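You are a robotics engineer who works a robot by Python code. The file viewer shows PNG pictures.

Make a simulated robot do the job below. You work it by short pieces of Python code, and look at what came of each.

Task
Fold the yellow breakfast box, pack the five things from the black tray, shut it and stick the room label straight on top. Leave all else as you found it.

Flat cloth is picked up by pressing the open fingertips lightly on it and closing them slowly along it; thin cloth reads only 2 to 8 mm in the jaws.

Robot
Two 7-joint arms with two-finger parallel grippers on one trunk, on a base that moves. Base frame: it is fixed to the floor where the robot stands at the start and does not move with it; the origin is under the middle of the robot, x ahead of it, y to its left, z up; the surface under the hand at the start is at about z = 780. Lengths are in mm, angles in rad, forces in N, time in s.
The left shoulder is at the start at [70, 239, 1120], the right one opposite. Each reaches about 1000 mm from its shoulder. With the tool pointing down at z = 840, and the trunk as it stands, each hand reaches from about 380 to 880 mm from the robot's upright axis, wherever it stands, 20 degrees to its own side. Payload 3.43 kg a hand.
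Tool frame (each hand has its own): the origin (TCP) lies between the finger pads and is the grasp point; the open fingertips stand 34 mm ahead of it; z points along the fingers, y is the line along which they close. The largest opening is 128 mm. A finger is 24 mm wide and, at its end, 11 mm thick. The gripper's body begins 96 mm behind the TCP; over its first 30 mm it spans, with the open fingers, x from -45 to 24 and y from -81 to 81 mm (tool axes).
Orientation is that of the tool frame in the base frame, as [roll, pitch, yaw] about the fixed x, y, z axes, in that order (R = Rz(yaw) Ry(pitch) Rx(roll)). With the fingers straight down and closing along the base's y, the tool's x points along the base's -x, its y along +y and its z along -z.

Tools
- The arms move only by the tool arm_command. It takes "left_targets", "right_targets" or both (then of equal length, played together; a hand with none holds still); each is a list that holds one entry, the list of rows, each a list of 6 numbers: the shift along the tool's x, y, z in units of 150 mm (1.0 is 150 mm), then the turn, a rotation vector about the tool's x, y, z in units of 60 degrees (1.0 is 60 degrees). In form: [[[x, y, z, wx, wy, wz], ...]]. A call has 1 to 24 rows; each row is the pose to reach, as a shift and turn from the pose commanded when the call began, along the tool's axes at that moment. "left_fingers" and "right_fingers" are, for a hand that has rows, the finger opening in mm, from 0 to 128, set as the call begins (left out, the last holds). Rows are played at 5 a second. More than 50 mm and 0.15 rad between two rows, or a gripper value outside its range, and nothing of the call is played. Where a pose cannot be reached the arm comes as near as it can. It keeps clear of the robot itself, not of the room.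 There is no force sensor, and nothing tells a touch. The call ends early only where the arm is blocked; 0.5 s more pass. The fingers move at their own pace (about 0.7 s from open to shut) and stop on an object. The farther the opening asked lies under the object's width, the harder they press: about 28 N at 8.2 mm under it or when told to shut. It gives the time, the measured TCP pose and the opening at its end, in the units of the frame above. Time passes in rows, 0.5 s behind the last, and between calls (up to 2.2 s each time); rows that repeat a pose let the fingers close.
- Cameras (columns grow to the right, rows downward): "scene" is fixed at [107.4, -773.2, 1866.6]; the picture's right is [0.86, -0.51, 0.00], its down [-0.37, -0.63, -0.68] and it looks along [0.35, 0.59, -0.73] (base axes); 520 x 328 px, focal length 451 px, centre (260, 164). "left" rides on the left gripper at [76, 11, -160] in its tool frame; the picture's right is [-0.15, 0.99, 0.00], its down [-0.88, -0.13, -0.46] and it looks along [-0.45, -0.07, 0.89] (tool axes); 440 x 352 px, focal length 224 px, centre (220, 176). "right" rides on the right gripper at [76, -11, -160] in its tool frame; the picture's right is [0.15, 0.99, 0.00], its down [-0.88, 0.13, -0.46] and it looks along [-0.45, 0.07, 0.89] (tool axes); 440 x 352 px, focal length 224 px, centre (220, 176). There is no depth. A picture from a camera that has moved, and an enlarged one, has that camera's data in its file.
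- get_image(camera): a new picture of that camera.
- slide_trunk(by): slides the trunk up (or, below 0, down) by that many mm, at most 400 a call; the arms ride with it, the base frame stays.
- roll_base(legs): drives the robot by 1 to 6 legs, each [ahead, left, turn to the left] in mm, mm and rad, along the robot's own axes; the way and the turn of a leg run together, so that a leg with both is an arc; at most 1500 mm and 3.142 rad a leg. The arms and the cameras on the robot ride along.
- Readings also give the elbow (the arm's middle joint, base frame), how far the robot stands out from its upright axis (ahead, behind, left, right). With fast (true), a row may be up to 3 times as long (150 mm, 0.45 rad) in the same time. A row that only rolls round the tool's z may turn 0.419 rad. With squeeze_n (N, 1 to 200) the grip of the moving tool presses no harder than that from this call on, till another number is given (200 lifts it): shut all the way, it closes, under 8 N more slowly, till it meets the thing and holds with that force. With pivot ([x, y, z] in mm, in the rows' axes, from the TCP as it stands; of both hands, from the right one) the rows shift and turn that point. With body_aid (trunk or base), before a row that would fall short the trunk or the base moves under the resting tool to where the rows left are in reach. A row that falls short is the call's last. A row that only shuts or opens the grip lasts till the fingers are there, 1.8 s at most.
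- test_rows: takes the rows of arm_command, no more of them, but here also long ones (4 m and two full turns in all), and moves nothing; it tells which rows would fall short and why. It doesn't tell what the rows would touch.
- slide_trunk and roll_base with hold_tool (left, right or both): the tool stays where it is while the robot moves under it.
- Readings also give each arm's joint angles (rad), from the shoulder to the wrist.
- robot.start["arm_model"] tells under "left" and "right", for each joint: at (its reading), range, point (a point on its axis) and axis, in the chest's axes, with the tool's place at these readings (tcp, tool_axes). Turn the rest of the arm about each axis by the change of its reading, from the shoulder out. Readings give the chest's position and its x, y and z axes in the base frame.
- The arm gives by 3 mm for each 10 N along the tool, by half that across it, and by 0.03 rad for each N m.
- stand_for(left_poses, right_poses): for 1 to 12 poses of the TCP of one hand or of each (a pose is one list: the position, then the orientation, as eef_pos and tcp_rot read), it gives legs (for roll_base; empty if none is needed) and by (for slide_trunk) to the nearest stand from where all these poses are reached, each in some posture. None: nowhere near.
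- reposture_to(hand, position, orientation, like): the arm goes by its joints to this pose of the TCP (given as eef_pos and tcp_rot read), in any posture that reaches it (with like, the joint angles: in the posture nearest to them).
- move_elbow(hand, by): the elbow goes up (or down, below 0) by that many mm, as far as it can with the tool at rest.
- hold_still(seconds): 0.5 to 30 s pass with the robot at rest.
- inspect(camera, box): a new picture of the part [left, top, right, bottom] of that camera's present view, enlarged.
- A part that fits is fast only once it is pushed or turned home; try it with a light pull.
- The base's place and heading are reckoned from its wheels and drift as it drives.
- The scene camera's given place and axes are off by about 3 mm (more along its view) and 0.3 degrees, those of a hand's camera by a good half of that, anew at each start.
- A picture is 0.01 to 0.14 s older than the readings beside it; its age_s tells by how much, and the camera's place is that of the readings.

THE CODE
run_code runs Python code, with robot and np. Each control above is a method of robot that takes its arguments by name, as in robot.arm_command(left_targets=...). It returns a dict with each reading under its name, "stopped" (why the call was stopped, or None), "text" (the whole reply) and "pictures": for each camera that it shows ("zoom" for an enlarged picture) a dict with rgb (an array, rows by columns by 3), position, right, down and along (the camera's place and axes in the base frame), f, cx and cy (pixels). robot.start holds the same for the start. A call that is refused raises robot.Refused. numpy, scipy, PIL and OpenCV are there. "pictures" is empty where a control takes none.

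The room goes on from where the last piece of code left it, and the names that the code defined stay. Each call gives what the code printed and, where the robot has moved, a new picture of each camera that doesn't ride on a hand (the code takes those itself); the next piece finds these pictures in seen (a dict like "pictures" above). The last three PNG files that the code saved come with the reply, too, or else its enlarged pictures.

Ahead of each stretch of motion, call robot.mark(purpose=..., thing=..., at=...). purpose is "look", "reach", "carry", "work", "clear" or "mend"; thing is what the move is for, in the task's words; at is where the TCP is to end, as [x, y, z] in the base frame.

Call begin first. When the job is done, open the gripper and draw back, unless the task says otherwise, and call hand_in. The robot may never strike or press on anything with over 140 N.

Request:
begin()

```text
The code runs in /workdir/runs/start0.
time_s: 0.0
left_eef_pos: [497.5, 160.3, 1038.8]
left_tcp_rot: [3.141, -0.001, -3.139]
left_opening: 128.2
left_joint angles: [1.555, 0.609, -1.077, 2.059, -1.344, 2.0, -1.644]
left_elbow: [437.6, 459.4, 1133.5]
right_eef_pos: [495.7, -168.2, 1094.2]
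right_tcp_rot: [-3.142, -0.003, 3.141]
right_opening: 127.8
right_joint angles: [1.778, 0.648, -1.218, 1.997, -1.206, 1.923, -1.696]
right_elbow: [419.4, -474.3, 1204.3]
trunk travel left (down, up): [-600.0, 340.0]
robot x, y, heading: [-1.9, 2.0, 0.003]
stands out: [547.0, 299.0, 542.0, 552.0]
chest position: [5.0, -1.1, 1119.0]
chest axes: [[1.0, 0.0, -0.0042], [0.0, 1.0, 0.0], [0.0042, 0.0, 1.0]]
at 0 s; pictures: scene
```

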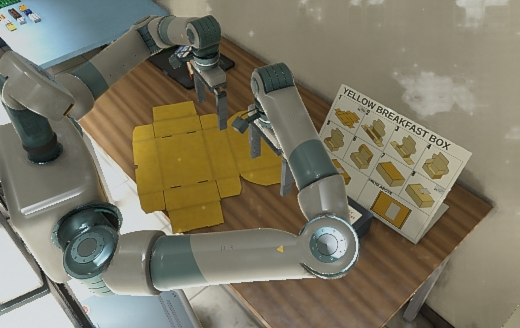

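```python
import numpy as np
from PIL import Image
print(robot.start.keys())
print(robot.start["arm_model"])
def save(p,name,scale=1):
    im=Image.fromarray(p["rgb"].astype(np.uint8))
    if scale!=1: im=im.resize((int(im.width*scale),int(im.height*scale)),Image.LANCZOS)
    im.save(name)
L=robot.get_image(camera="left")["pictures"]; print(L.keys())
R=robot.get_image(camera="right")["pictures"]
save(L["left"],"l.png",2); save(R["right"],"r.png",2)
z=robot.inspect(camera="scene",box=[310,75,480,250])["pictures"]["zoom"]
print(z["rgb"].shape)
save(z,"z.png")
```

```text
dict_keys(['stopped', 'text', 'time_s', 'left_eef_pos', 'left_tcp_rot', 'left_opening', 'left_joint angles', 'left_elbow', 'right_eef_pos', 'right_tcp_rot', 'right_opening', 'right_joint angles', 'right_elbow', 'trunk travel left (down, up)', 'robot x, y, heading', 'stands out', 'chest position', 'chest axes', 'pictures', 'arm_model'])
{'left': {'at': [1.55561, 0.60825, -1.07757, 2.06019, -1.34373, 2.0005, -1.64393], 'range': [[-1.15192, 2.96706], [-0.40143, 2.56563], [-2.56563, 2.56563], [0.03491, 2.51327], [-2.86234, 2.86234], [-2.00713, 2.00713], [-3.00197, 3.00197]], 'point': [[65.3, 163.3, 0.6], [65.3, 239.5, 0.6], [170.8, 312.9, -0.5], [433.5, 460.7, 12.0], [471.7, 368.4, 63.9], [486.1, 160.9, 159.4], [486.6, 160.9, 104.4]], 'axis': [[0.0, -1.0, 0.0], [0.011, 0.0, 0.9999], [-0.8206, -0.5715, 0.009], [0.2609, -0.3886, -0.8837], [-0.0631, 0.9066, -0.4173], [0.9973, 0.0729, 0.0077], [-0.0077, 0.0001, 1.0]], 'slides': [False, False, False, False, False, False, False], 'tcp': [488.0, 160.9, -76.6], 'tool_axes': [[-1.0, 0.0, -0.0077], [0.0, 1.0, -0.0001], [0.0077, -0.0001, -1.0]]}, 'right': {'at': [1.77901, 0.64699, -1.21841, 1.99631, -1.2055, 1.92388, -1.69698], 'range': [[-1.15192, 2.96706], [-0.40143,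 2.56563], [-2.56563, 2.56563], [0.03491, 2.51327], [-2.86234, 2.86234], [-2.00713, 2.00713], [-3.00197, 3.00197]], 'point': [[65.3, -163.2, 0.6], [65.3, -239.4, 0.6], [165.6, -316.9, 22.3], [415.1, -473.2, 87.6], [457.2, -380.8, 136.1], [483.7, -167.7, 215.4], [484.1, -167.7, 160.4]], 'axis': [[0.0, -1.0, 0.0], [0.2109, 0.0, -0.9775], [0.7799, -0.6028, 0.1683], [-0.4013, -0.2753, 0.8736], [0.1155, 0.9309, 0.3464], [-0.992, 0.1258, -0.0072], [0.0072, -0.0002, -1.0]], 'slides': [False, False, False, False, False, False, False], 'tcp': [485.4, -167.7, -20.6], 'tool_axes': [[-1.0, 0.0, -0.0072], [0.0, 1.0, -0.0002], [0.0072, -0.0002, -1.0]]}}
dict_keys(['left'])
(328, 520, 3)
at 0 s; pictures: l.png, r.png, z.png
```

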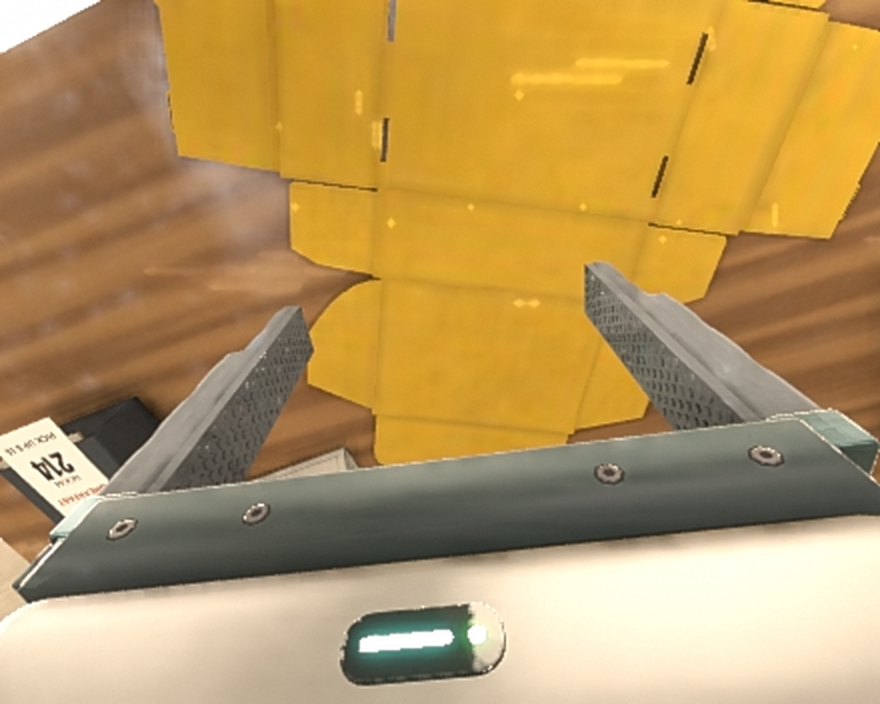

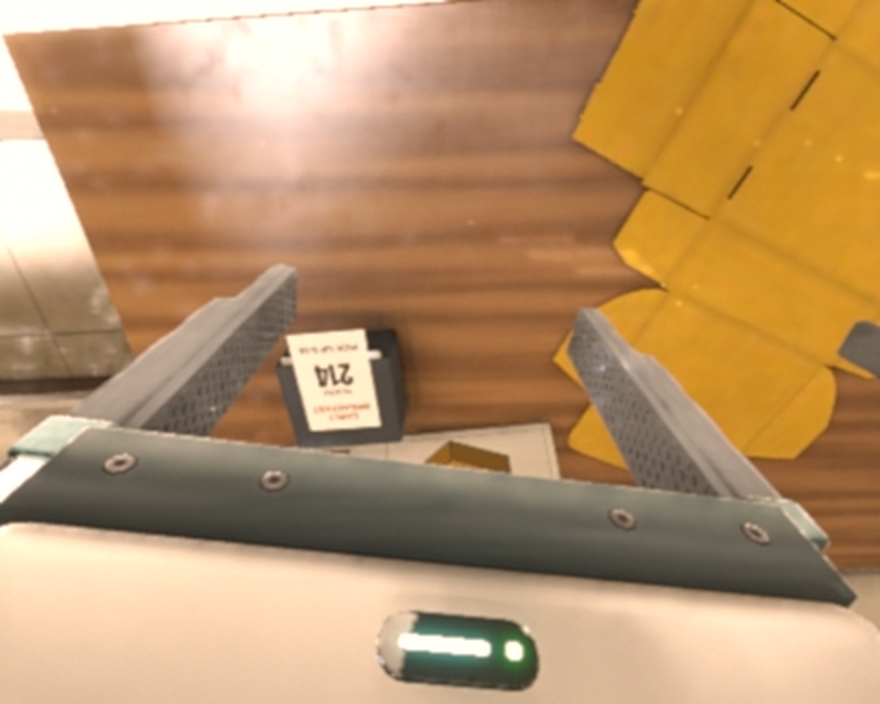

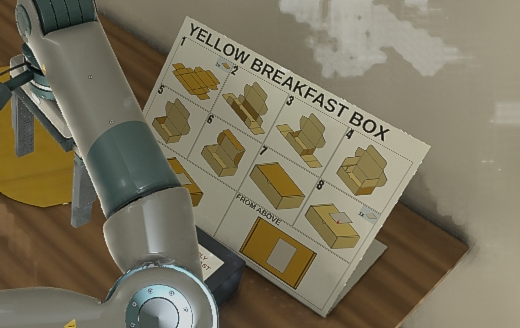

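```python
def zoom(cam,box,name,scale=2):
    z=robot.inspect(camera=cam,box=box)["pictures"]["zoom"]
    save(z,name,scale); return z
z1=zoom("scene",[325,95,405,146],"z1.png")
z2=zoom("scene",[380,125,465,185],"z2.png")
z3=zoom("scene",[315,122,400,185],"z3.png")
```

```text
at 0 s; pictures: z1.png, z2.png, z3.png
```

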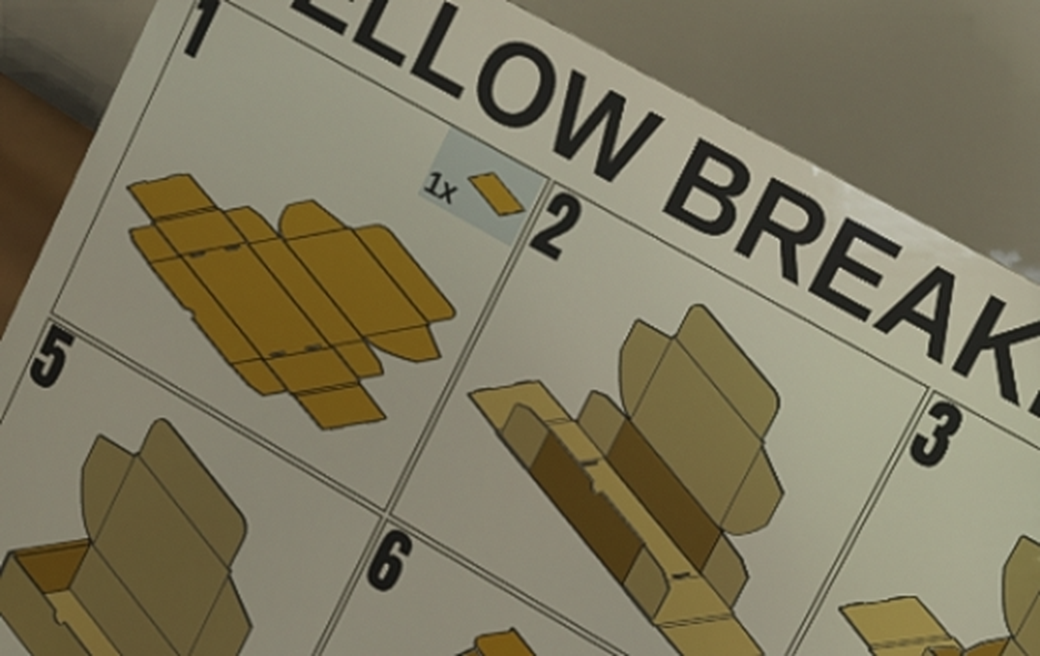

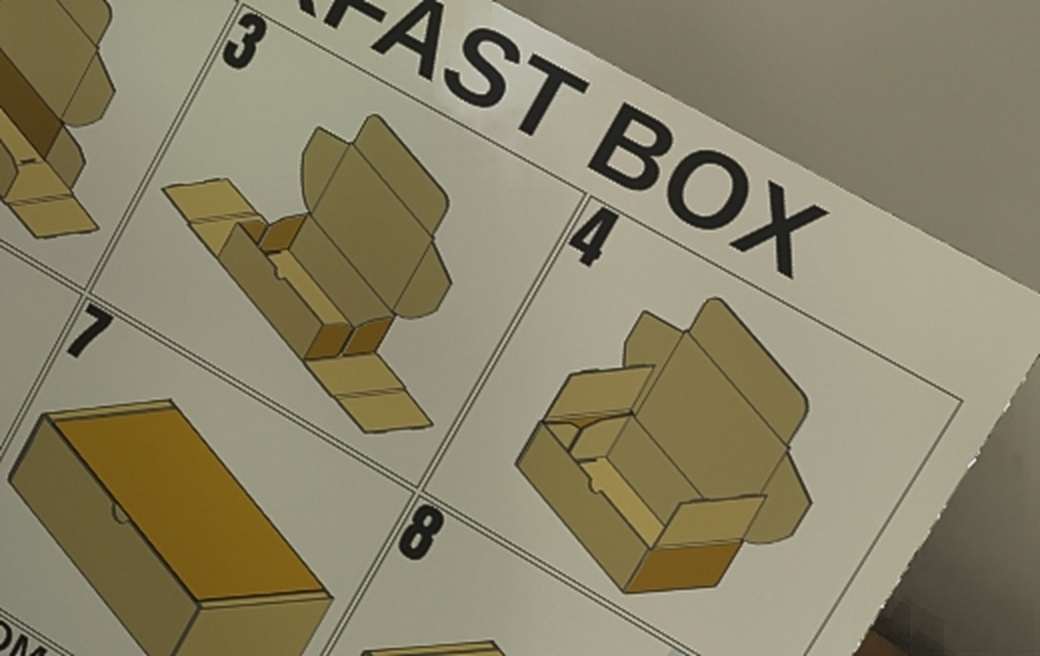

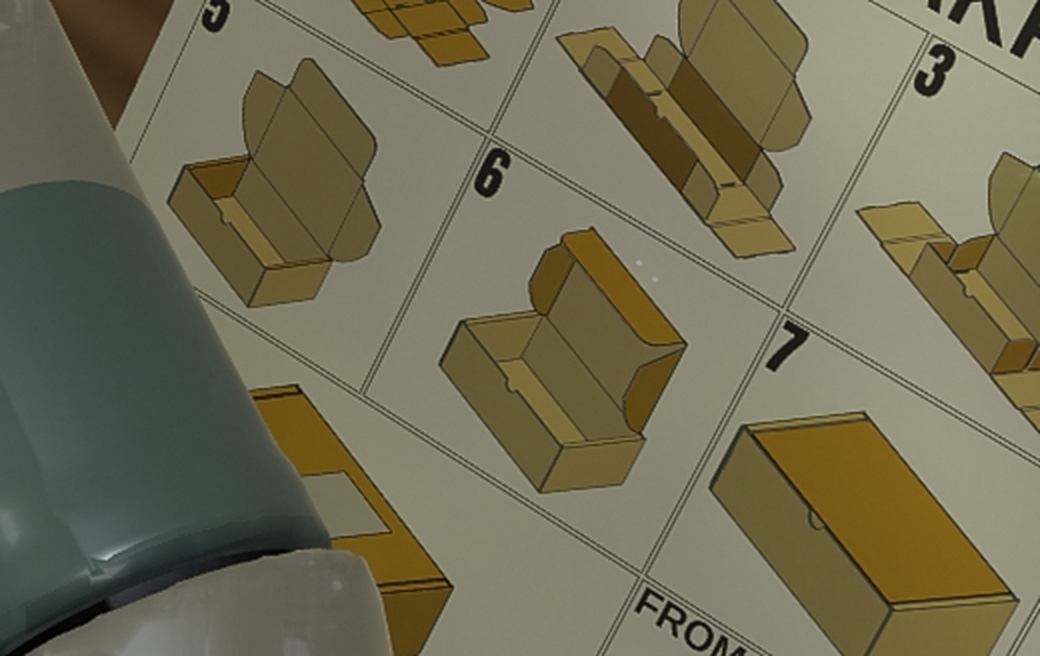

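```python
z1=zoom("scene",[360,160,450,235],"z1.png")
z2=zoom("scene",[140,30,250,100],"z2.png")
z3=zoom("scene",[115,90,325,240],"z3.png")
```

```text
at 0 s; pictures: z1.png, z2.png, z3.png
```

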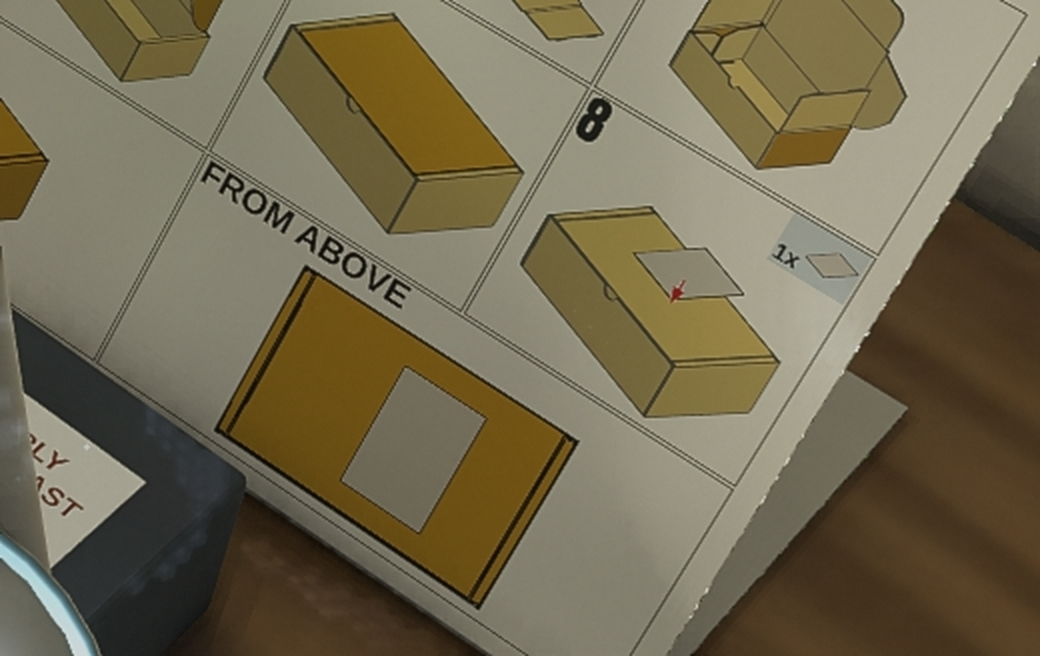

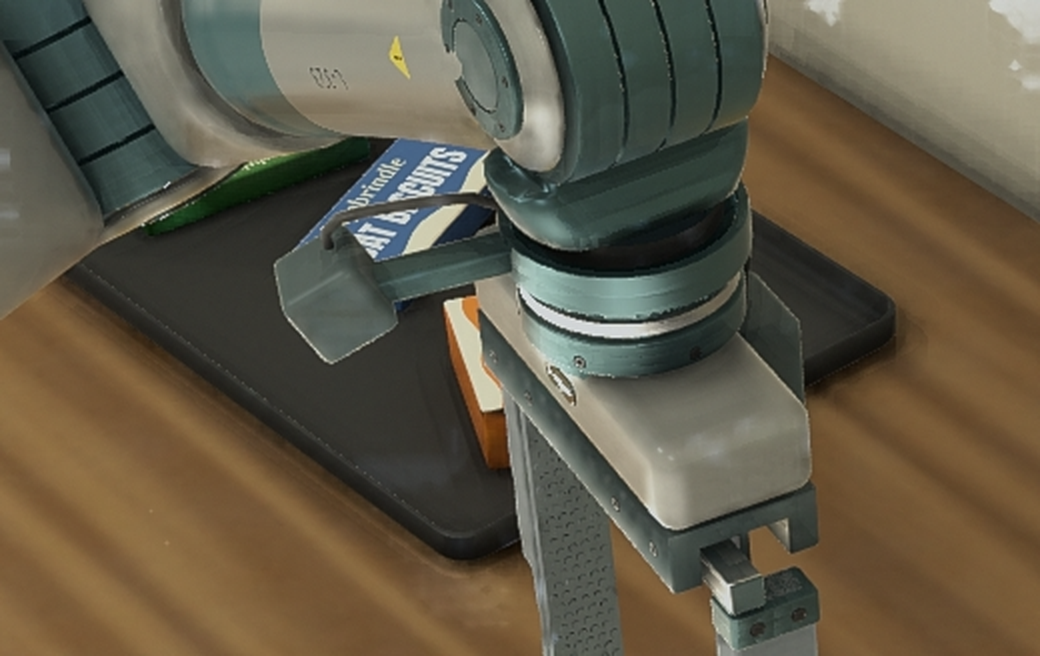

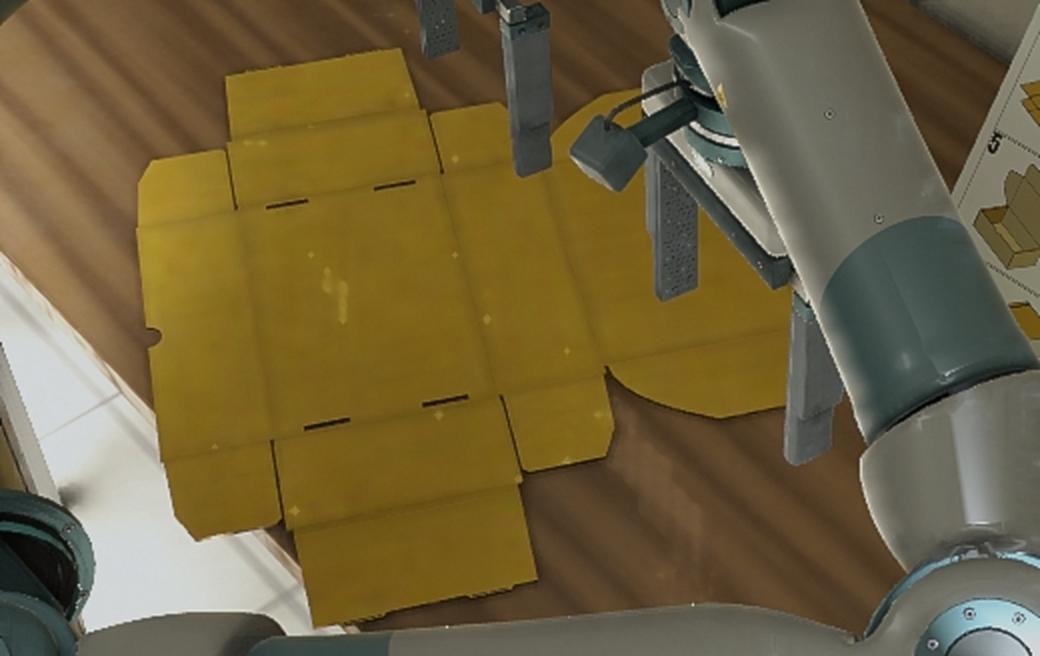

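```python
import cv2
def ray(p,u,v):
    d=np.array(p["along"])+np.array(p["right"])*(u-p["cx"])/p["f"]+np.array(p["down"])*(v-p["cy"])/p["f"]
    return np.array(p["position"],float),d/np.linalg.norm(d)
def bp(p,u,v,z):
    o,d=ray(p,u,v); return o+d*(z-o[2])/d[2]
def proj(p,X):
    X=np.asarray(X,float)-np.array(p["position"]); 
    w=X@np.array(p["along"])
    return np.stack([p["cx"]+p["f"]*(X@np.array(p["right"]))/w,p["cy"]+p["f"]*(X@np.array(p["down"]))/w],-1)
def ortho(p,x0,x1,y0,y1,z,res=1.0):
    # picture: up=+x, left=+y
    xs=np.arange(x1,x0,-res); ys=np.arange(y1,y0,-res)
    X,Y=np.meshgrid(xs,ys,indexing='ij')
    P=np.stack([X,Y,np.full_like(X,z)],-1)
    uv=proj(p,P).astype(np.float32)
    return cv2.remap(p["rgb"].astype(np.uint8),uv[...,0]-0.5,uv[...,1]-0.5,cv2.INTER_CUBIC)
def grid(im,x0,x1,y0,y1,res,step=50):
    im=im.copy()
    for x in np.arange(np.ceil(x0/step)*step,x1,step):
        r=int((x1-x)/res); cv2.line(im,(0,r),(8,r),(255,0,0),1); cv2.putText(im,str(int(x)),(10,r+4),0,0.4,(255,0,0),1)
        for y in np.arange(np.ceil(y0/step)*step,y1,step):
            c=int((y1-y)/res); cv2.circle(im,(c,r),1,(255,0,0),-1)
    for y in np.arange(np.ceil(y0/step)*step,y1,step):
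        c=int((y1-y)/res); cv2.putText(im,str(int(y)),(c-12,12),0,0.4,(255,0,0),1)
    return im
S=robot.get_image(camera="scene")["pictures"]["scene"]
for k,p in (("scene",S),("left",L["left"]),("right",R["right"])):
    print(k,{a:(np.round(b,4).tolist()) for a,b in p.items() if a!="rgb"})
print({a:(np.round(b,4).tolist()) for a,b in z3.items() if a!="rgb"})
B=(200,900,-400,500)
for n,p in (("z1.png",z3),("z2.png",L["left"]),("z3.png",R["right"])):
    Image.fromarray(grid(ortho(p,*B,782,0.8),*B,0.8)).save(n)
```

```text
scene {'position': [107.4, -773.2, 1866.6], 'right': [0.8618, -0.5073, 0.0], 'down': [-0.3697, -0.628, -0.6847], 'along': [0.3474, 0.5901, -0.7288], 'f': 450.6, 'cx': 260.0, 'cy': 164.0, 'age_s': 0.096}
left {'position': [420.8, 173.0, 1197.5], 'right': [0.1452, 0.9894, -0.001], 'down': [0.8804, -0.1288, 0.4565], 'along': [0.4515, -0.0671, -0.8898], 'f': 224.5, 'cx': 220.0, 'cy': 176.0, 'age_s': 0.097}
right {'position': [419.1, -181.0, 1254.9], 'right': [-0.147, 0.9891, 0.001], 'down': [0.88, 0.1304, 0.4567], 'along': [0.4516, 0.0679, -0.8896], 'f': 224.5, 'cx': 220.0, 'cy': 176.0, 'age_s': 0.106}
{'position': [107.4, -773.2, 1866.6], 'right': [0.8618, -0.5073, 0.0], 'down': [-0.3697, -0.628, -0.6847], 'along': [0.3474, 0.5901, -0.7288], 'f': 985.3, 'cx': 347.5, 'cy': 161.8, 'age_s': 0.096}
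at 0 s; pictures: z1.png, z2.png, z3.png
```

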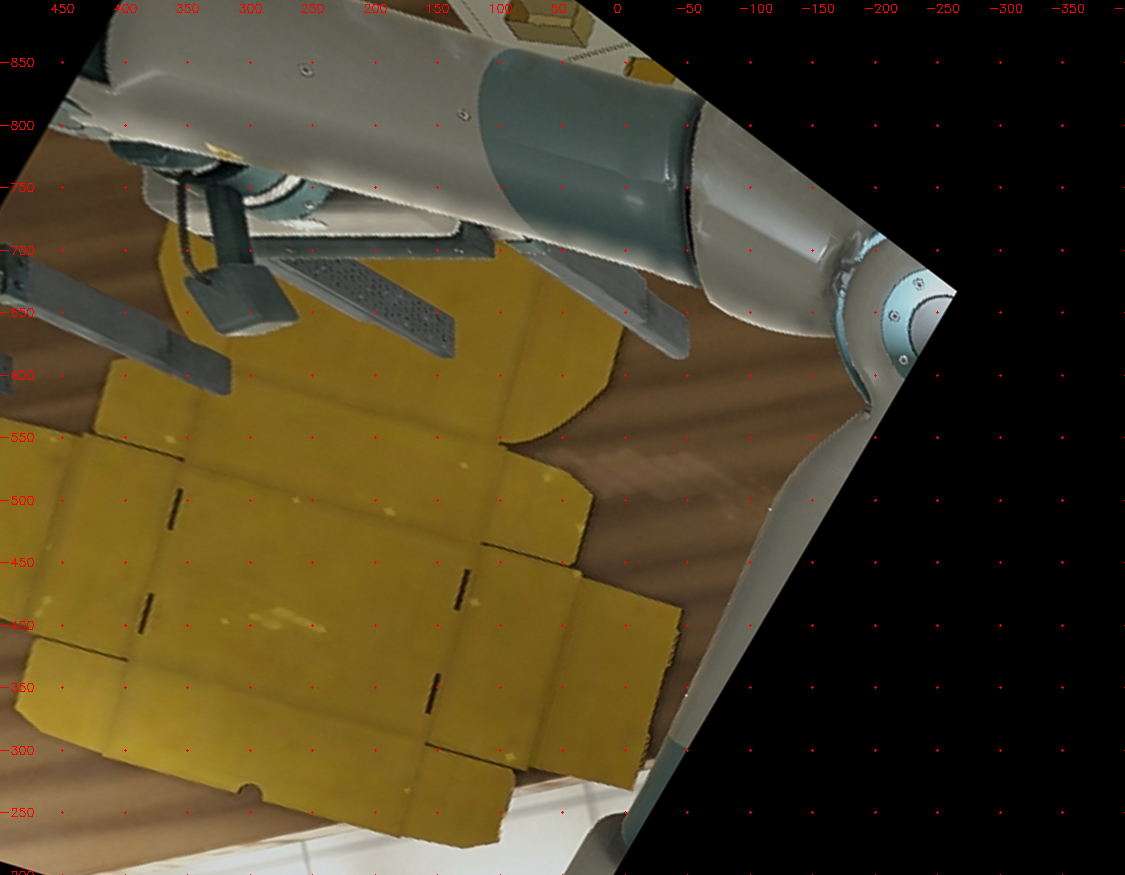

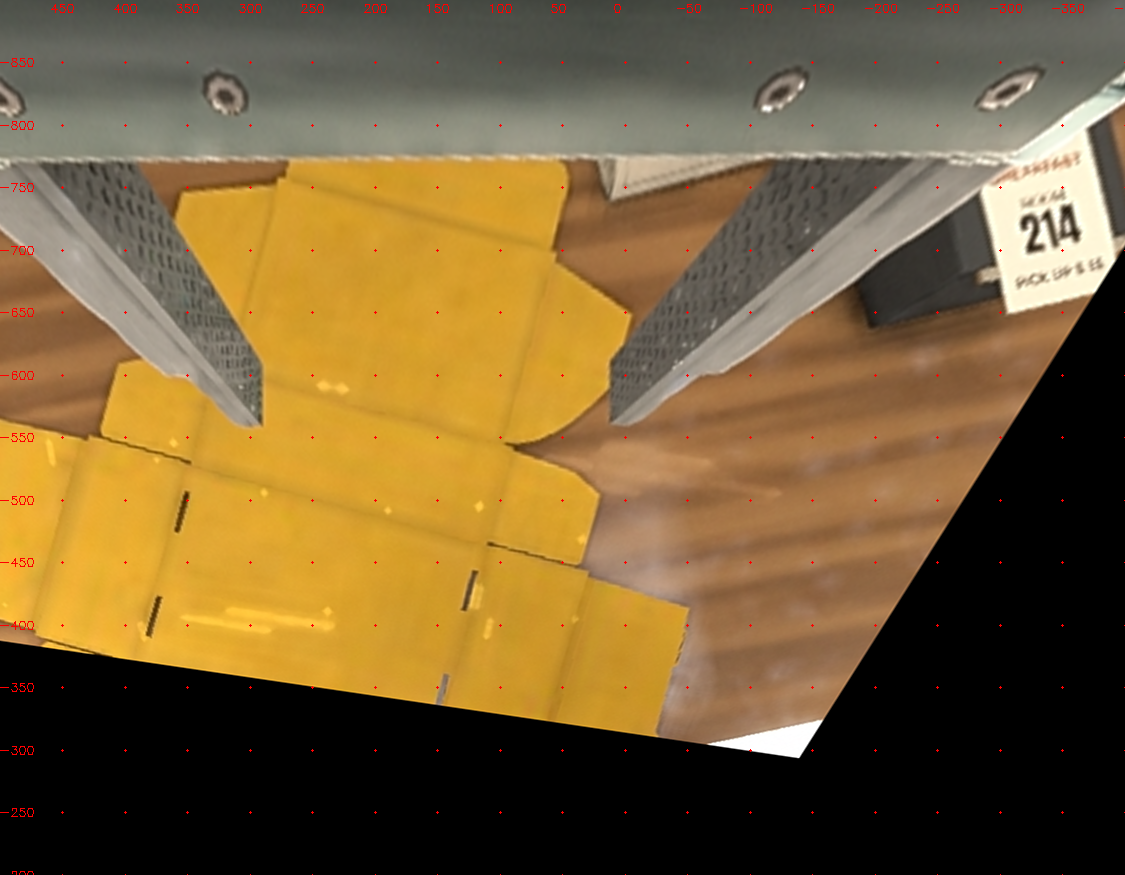

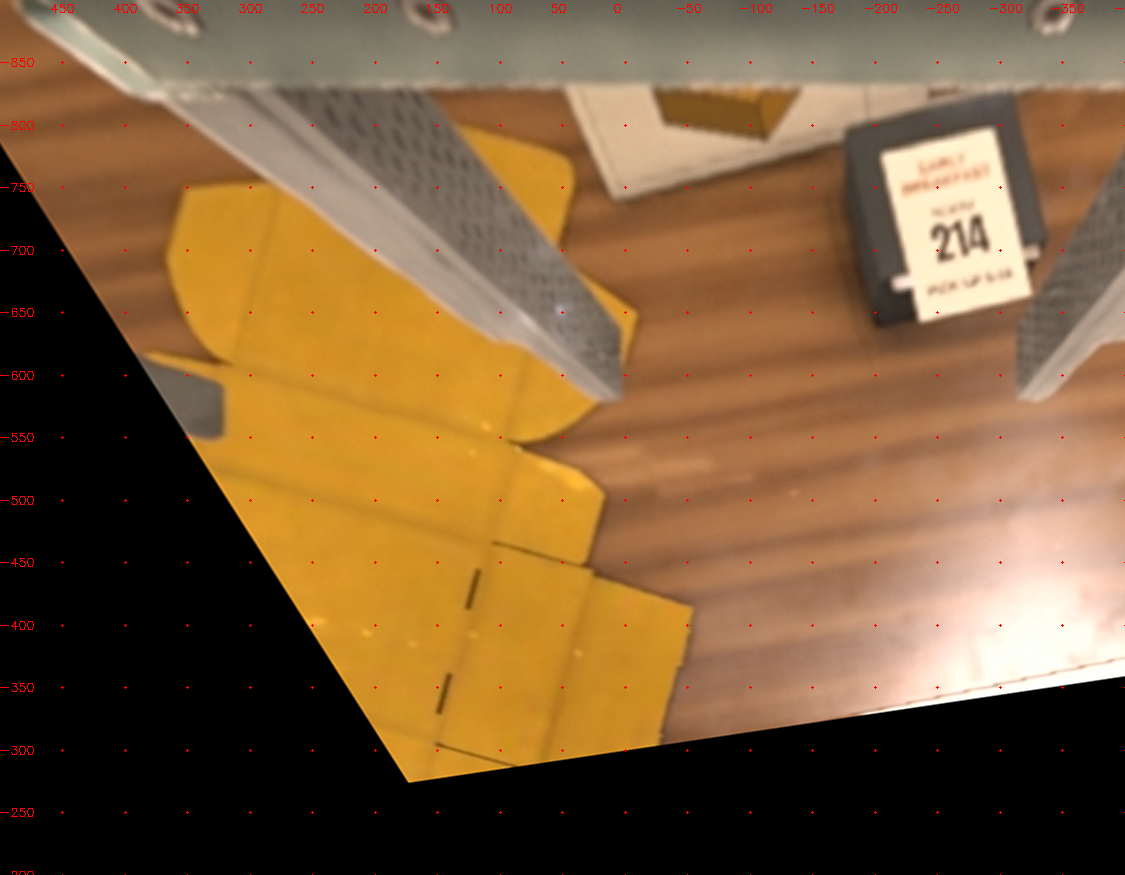

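```python
def hires(cam,box,k=4):
    # stitch enlarged tiles into one virtual camera picture, k times the resolution
    W,H=(520,328) if cam=="scene" else (440,352)
    base=robot.get_image(camera=cam)["pictures"][cam]
    l,t,r,b=box
    tw,th=W//k,H//k
    out=np.zeros((int((b-t)*k),int((r-l)*k),3),np.uint8)
    P={a:base[a] for a in ("position","right","down","along")}
    P["f"]=base["f"]*k; P["cx"]=(base["cx"]-l)*k; P["cy"]=(base["cy"]-t)*k
    uu,vv=np.meshgrid(np.arange(out.shape[1])+0.5,np.arange(out.shape[0])+0.5)
    a=(uu-P["cx"])/P["f"]; c=(vv-P["cy"])/P["f"]
    y=t
    while y<b:
        x=l
        while x<r:
            x0=min(x,W-tw); y0=min(y,H-th)
            z=robot.inspect(camera=cam,box=[x0,y0,x0+tw,y0+th])["pictures"]["zoom"]
            u=(z["cx"]+z["f"]*a-0.5).astype(np.float32); v=(z["cy"]+z["f"]*c-0.5).astype(np.float32)
            m=(u>=-0.5)&(u<=z["rgb"].shape[1]-0.5)&(v>=-0.5)&(v<=z["rgb"].shape[0]-0.5)
            w=cv2.remap(z["rgb"].astype(np.uint8),u,v,cv2.INTER_LINEAR,borderMode=cv2.BORDER_REPLICATE)
            out[m]=w[m]
            x+=tw-2
        y+=th-2
    P["rgb"]=out
    return P
import time
t0=time.time()
HS=hires("scene",[110,80,330,245],5)
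HL=hires("left",[60,0,440,250],3)
HR=hires("right",[0,0,440,260],3)
print(time.time()-t0)
def orthoF(p,F,x0,x1,y0,y1,z,res=0.5):
    # F=(ox,oy,theta)
    xs=np.arange(x1,x0,-res); ys=np.arange(y1,y0,-res)
    X,Y=np.meshgrid(xs,ys,indexing='ij')
    c,s=np.cos(F[2]),np.sin(F[2])
    P=np.stack([F[0]+c*X-s*Y,F[1]+s*X+c*Y,np.full_like(X,z)],-1)
    uv=proj(p,P).astype(np.float32)
    return cv2.remap(p["rgb"].astype(np.uint8),uv[...,0]-0.5,uv[...,1]-0.5,cv2.INTER_CUBIC)
F0=(418,251,np.radians(-15.4))
B=(-200,420,-320,320)
for n,p in (("z1.png",HS),("z2.png",HL),("z3.png",HR)):
    Image.fromarray(grid(orthoF(p,F0,*B,782,0.5),*B,0.5)).save(n)
```

```text
24.19495415687561
at 0 s; pictures: z1.png, z2.png, z3.png
```

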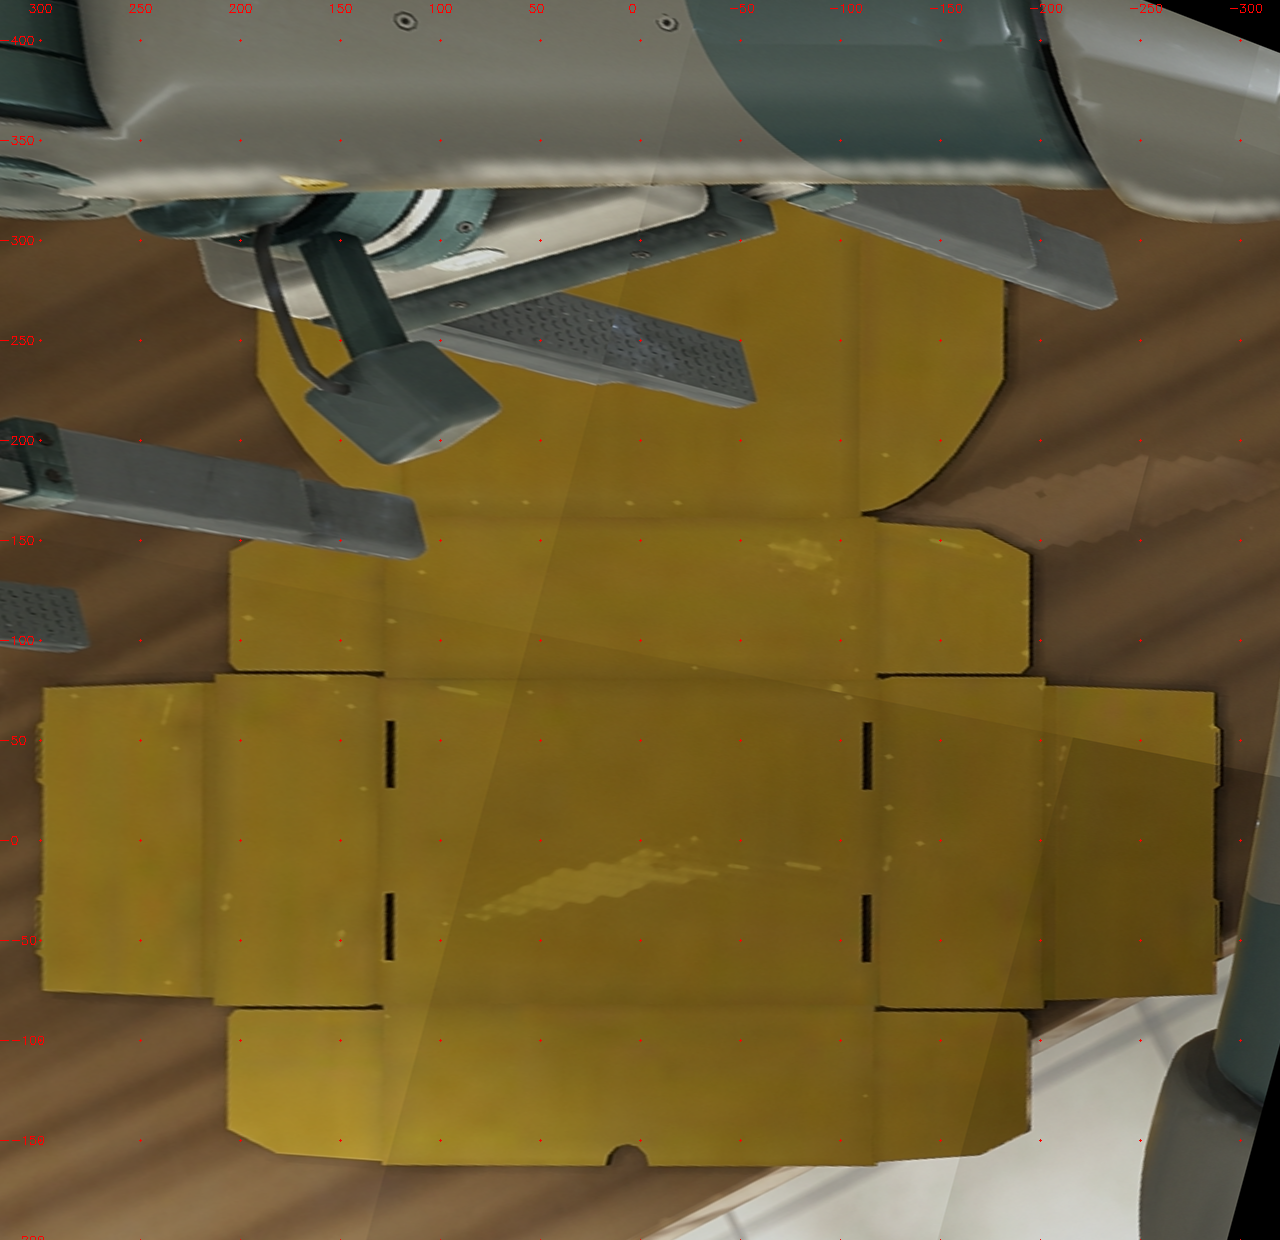

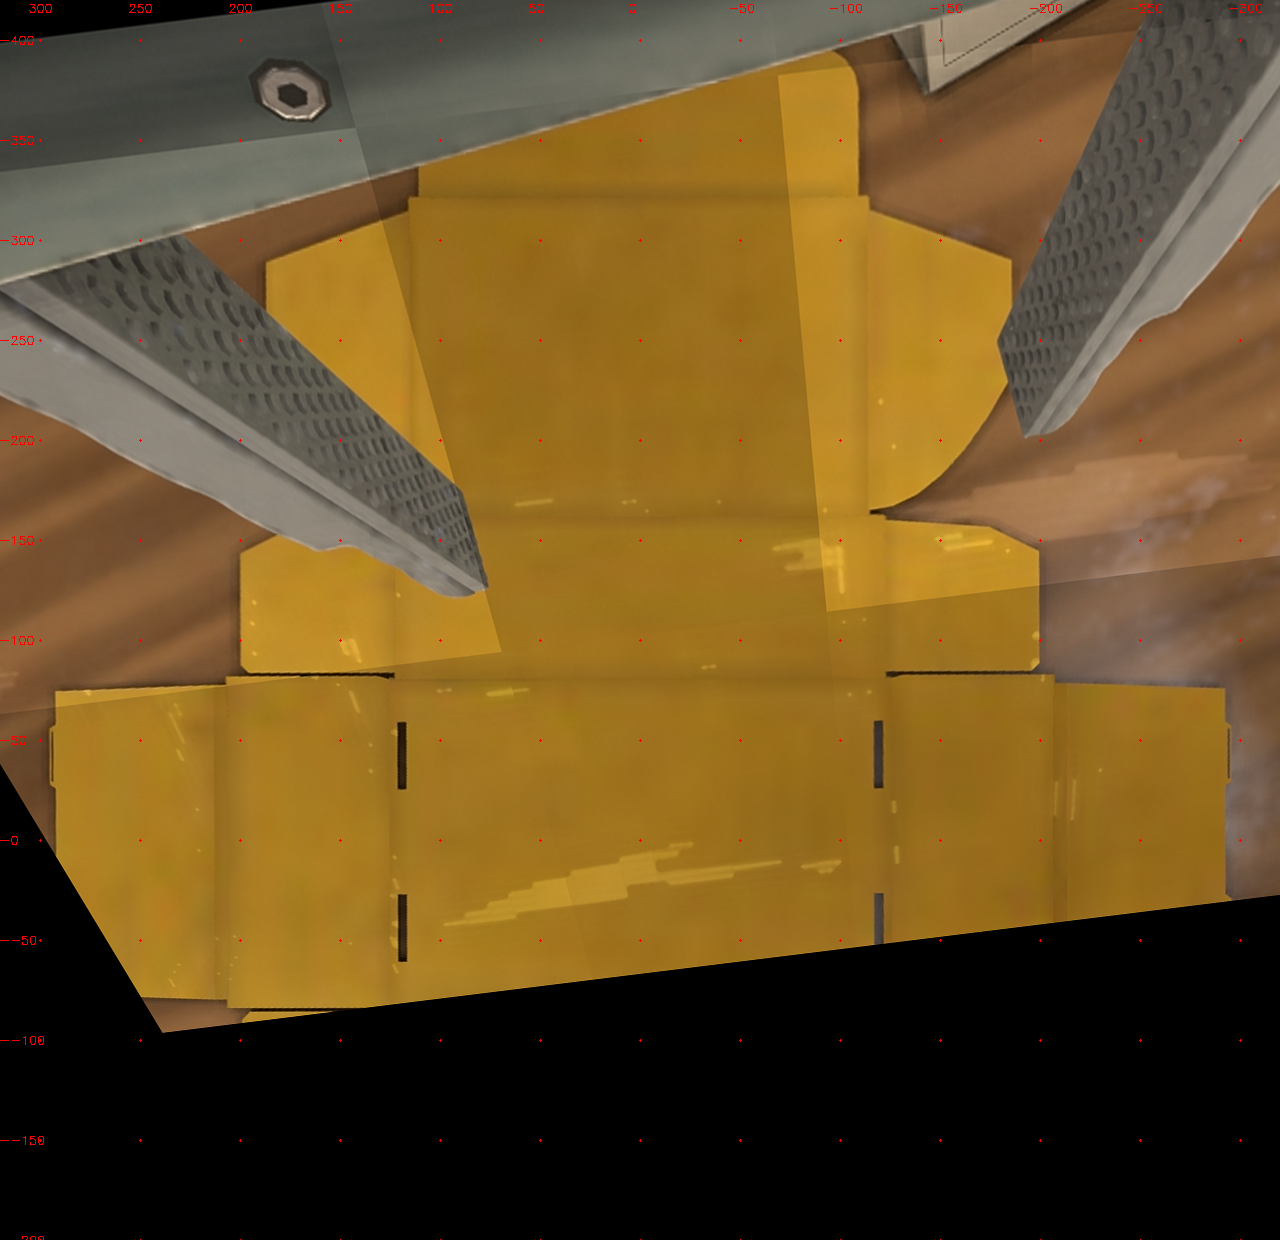

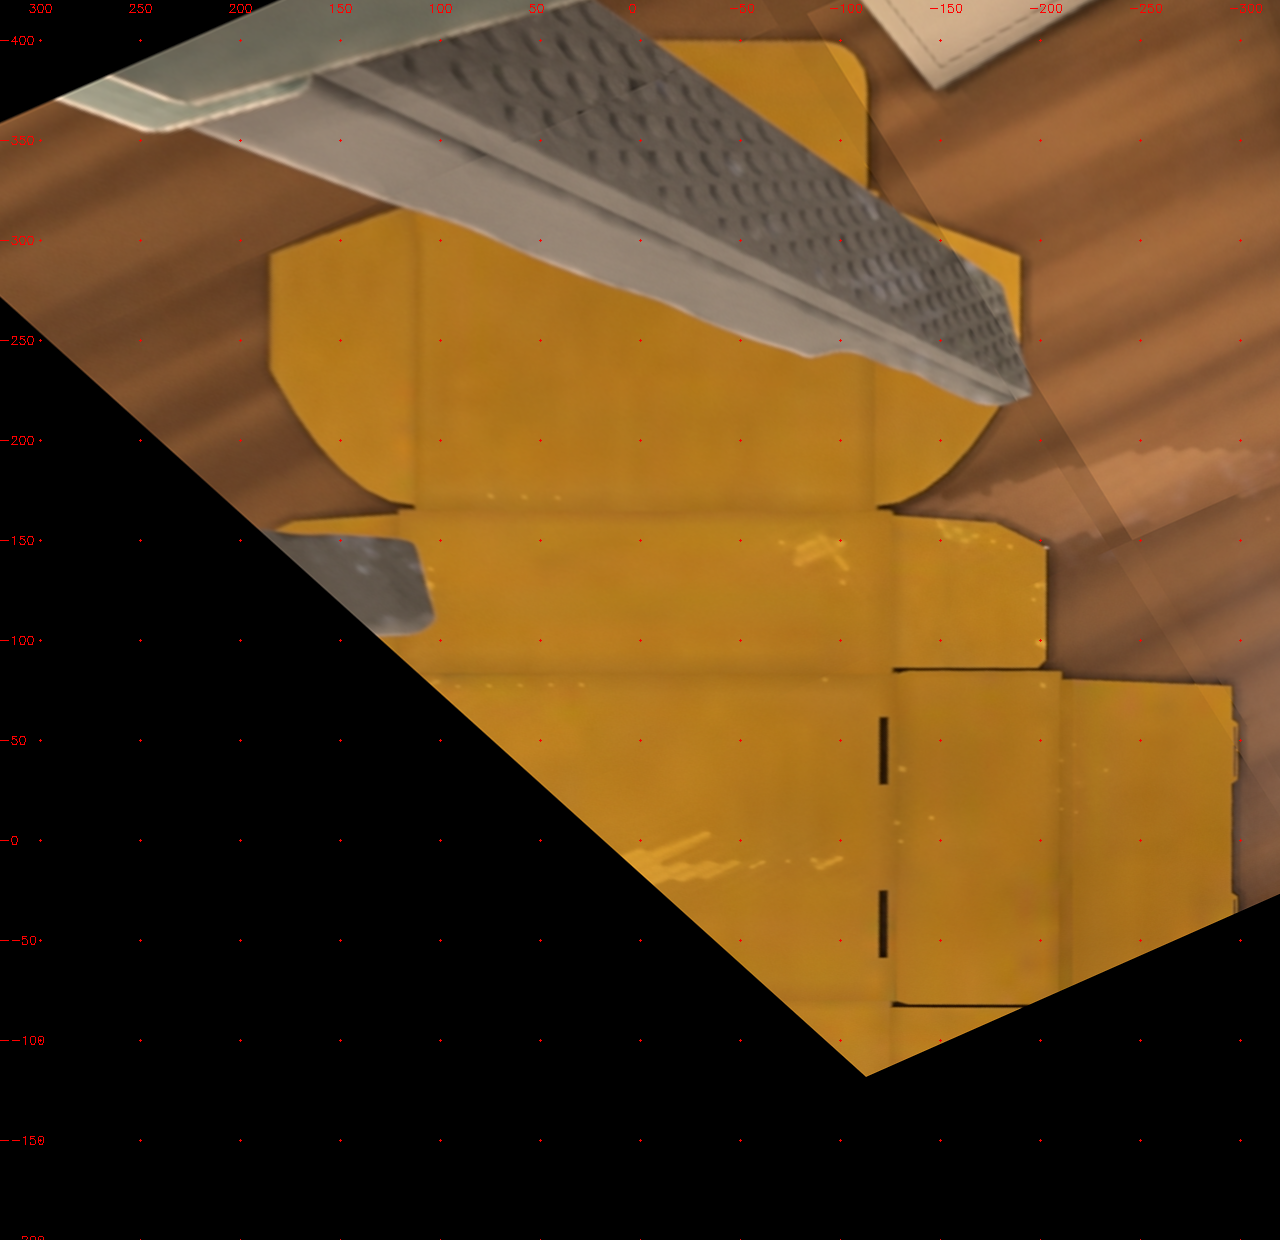

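```python
z1=zoom("scene",[200,95,245,135],"z1.png")
z2=zoom("scene",[140,190,230,240],"z2.png")
save(S,"z3.png",3)
```

```text
at 0 s; pictures: z1.png, z2.png, z3.png
```

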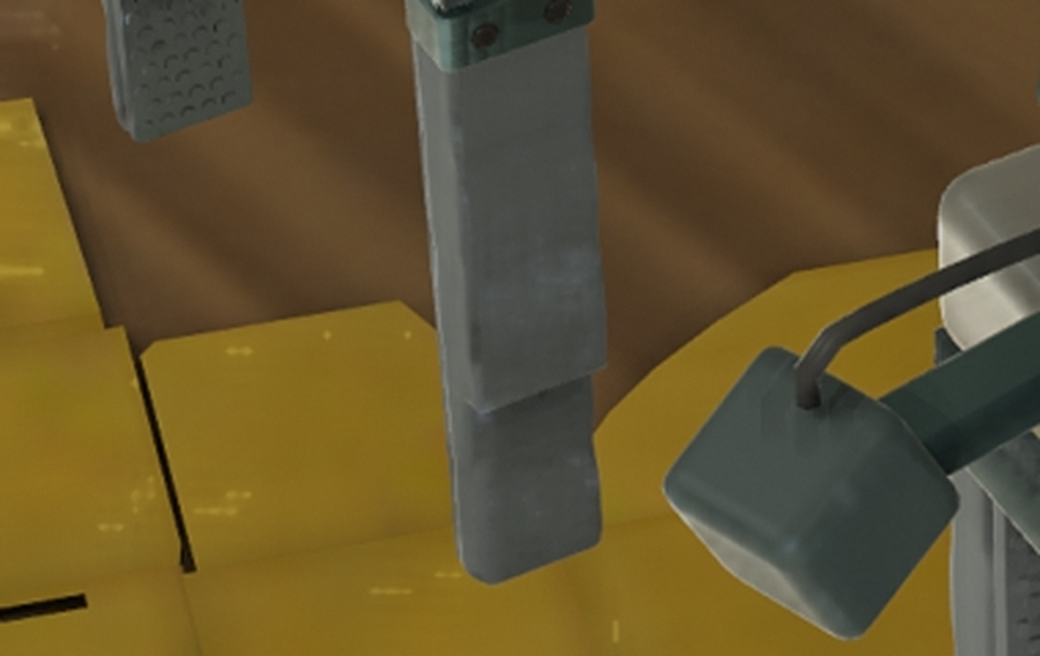

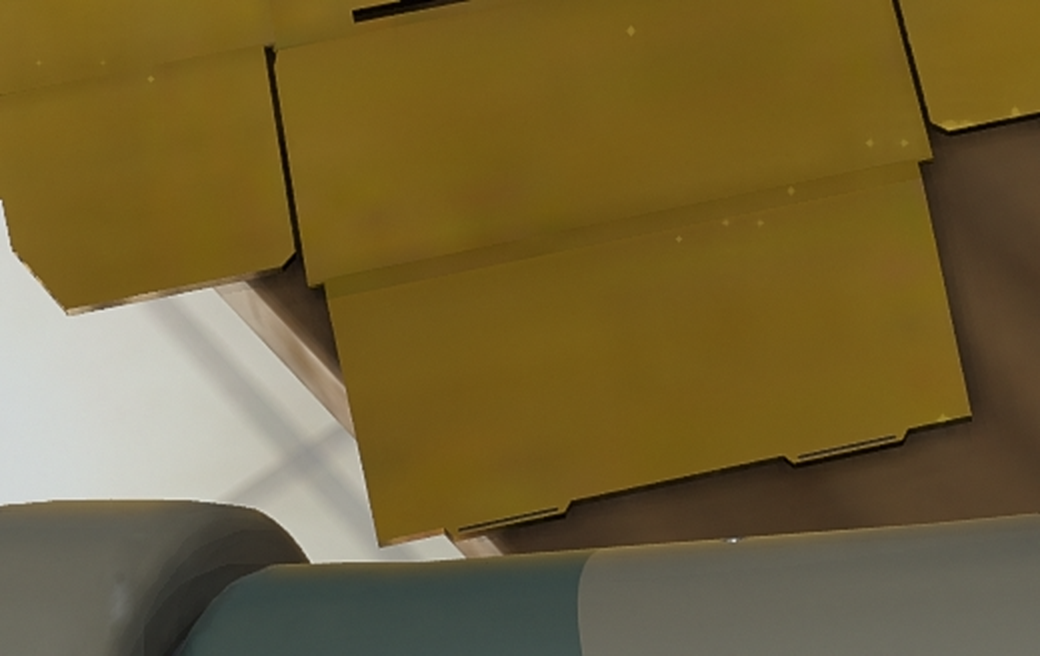

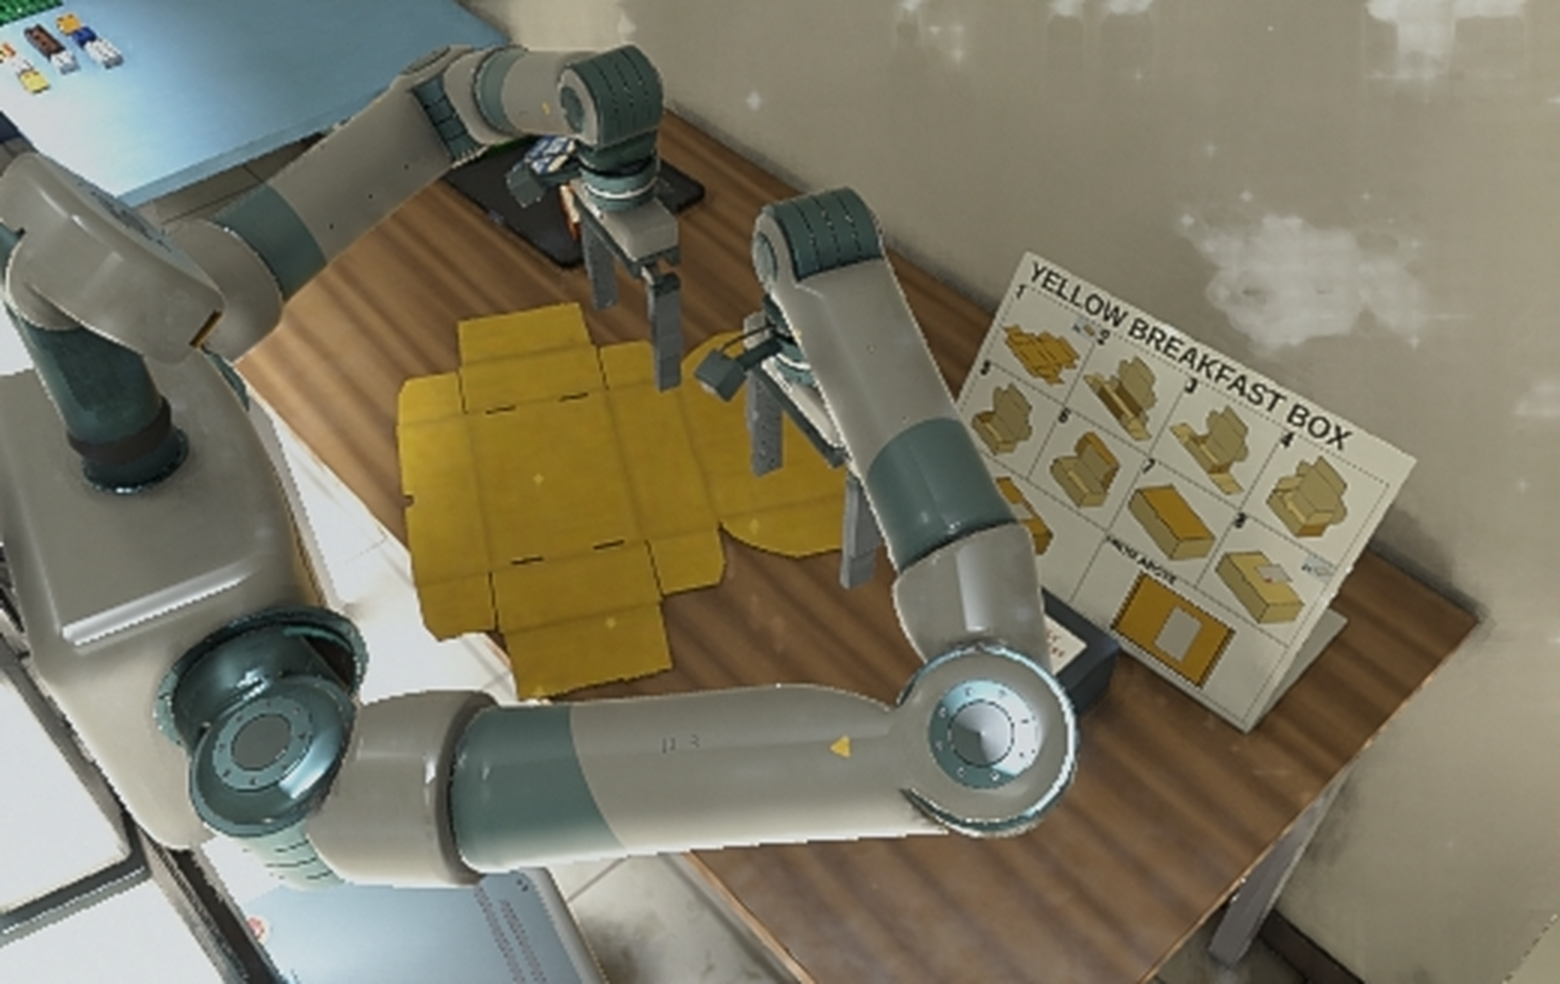

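```python
z1=zoom("left",[270,115,360,187],"z1.png")
z2=zoom("right",[120,150,220,230],"z2.png")
z3=zoom("scene",[262,160,312,205],"z3.png")
```

```text
at 0 s; pictures: z1.png, z2.png, z3.png
```

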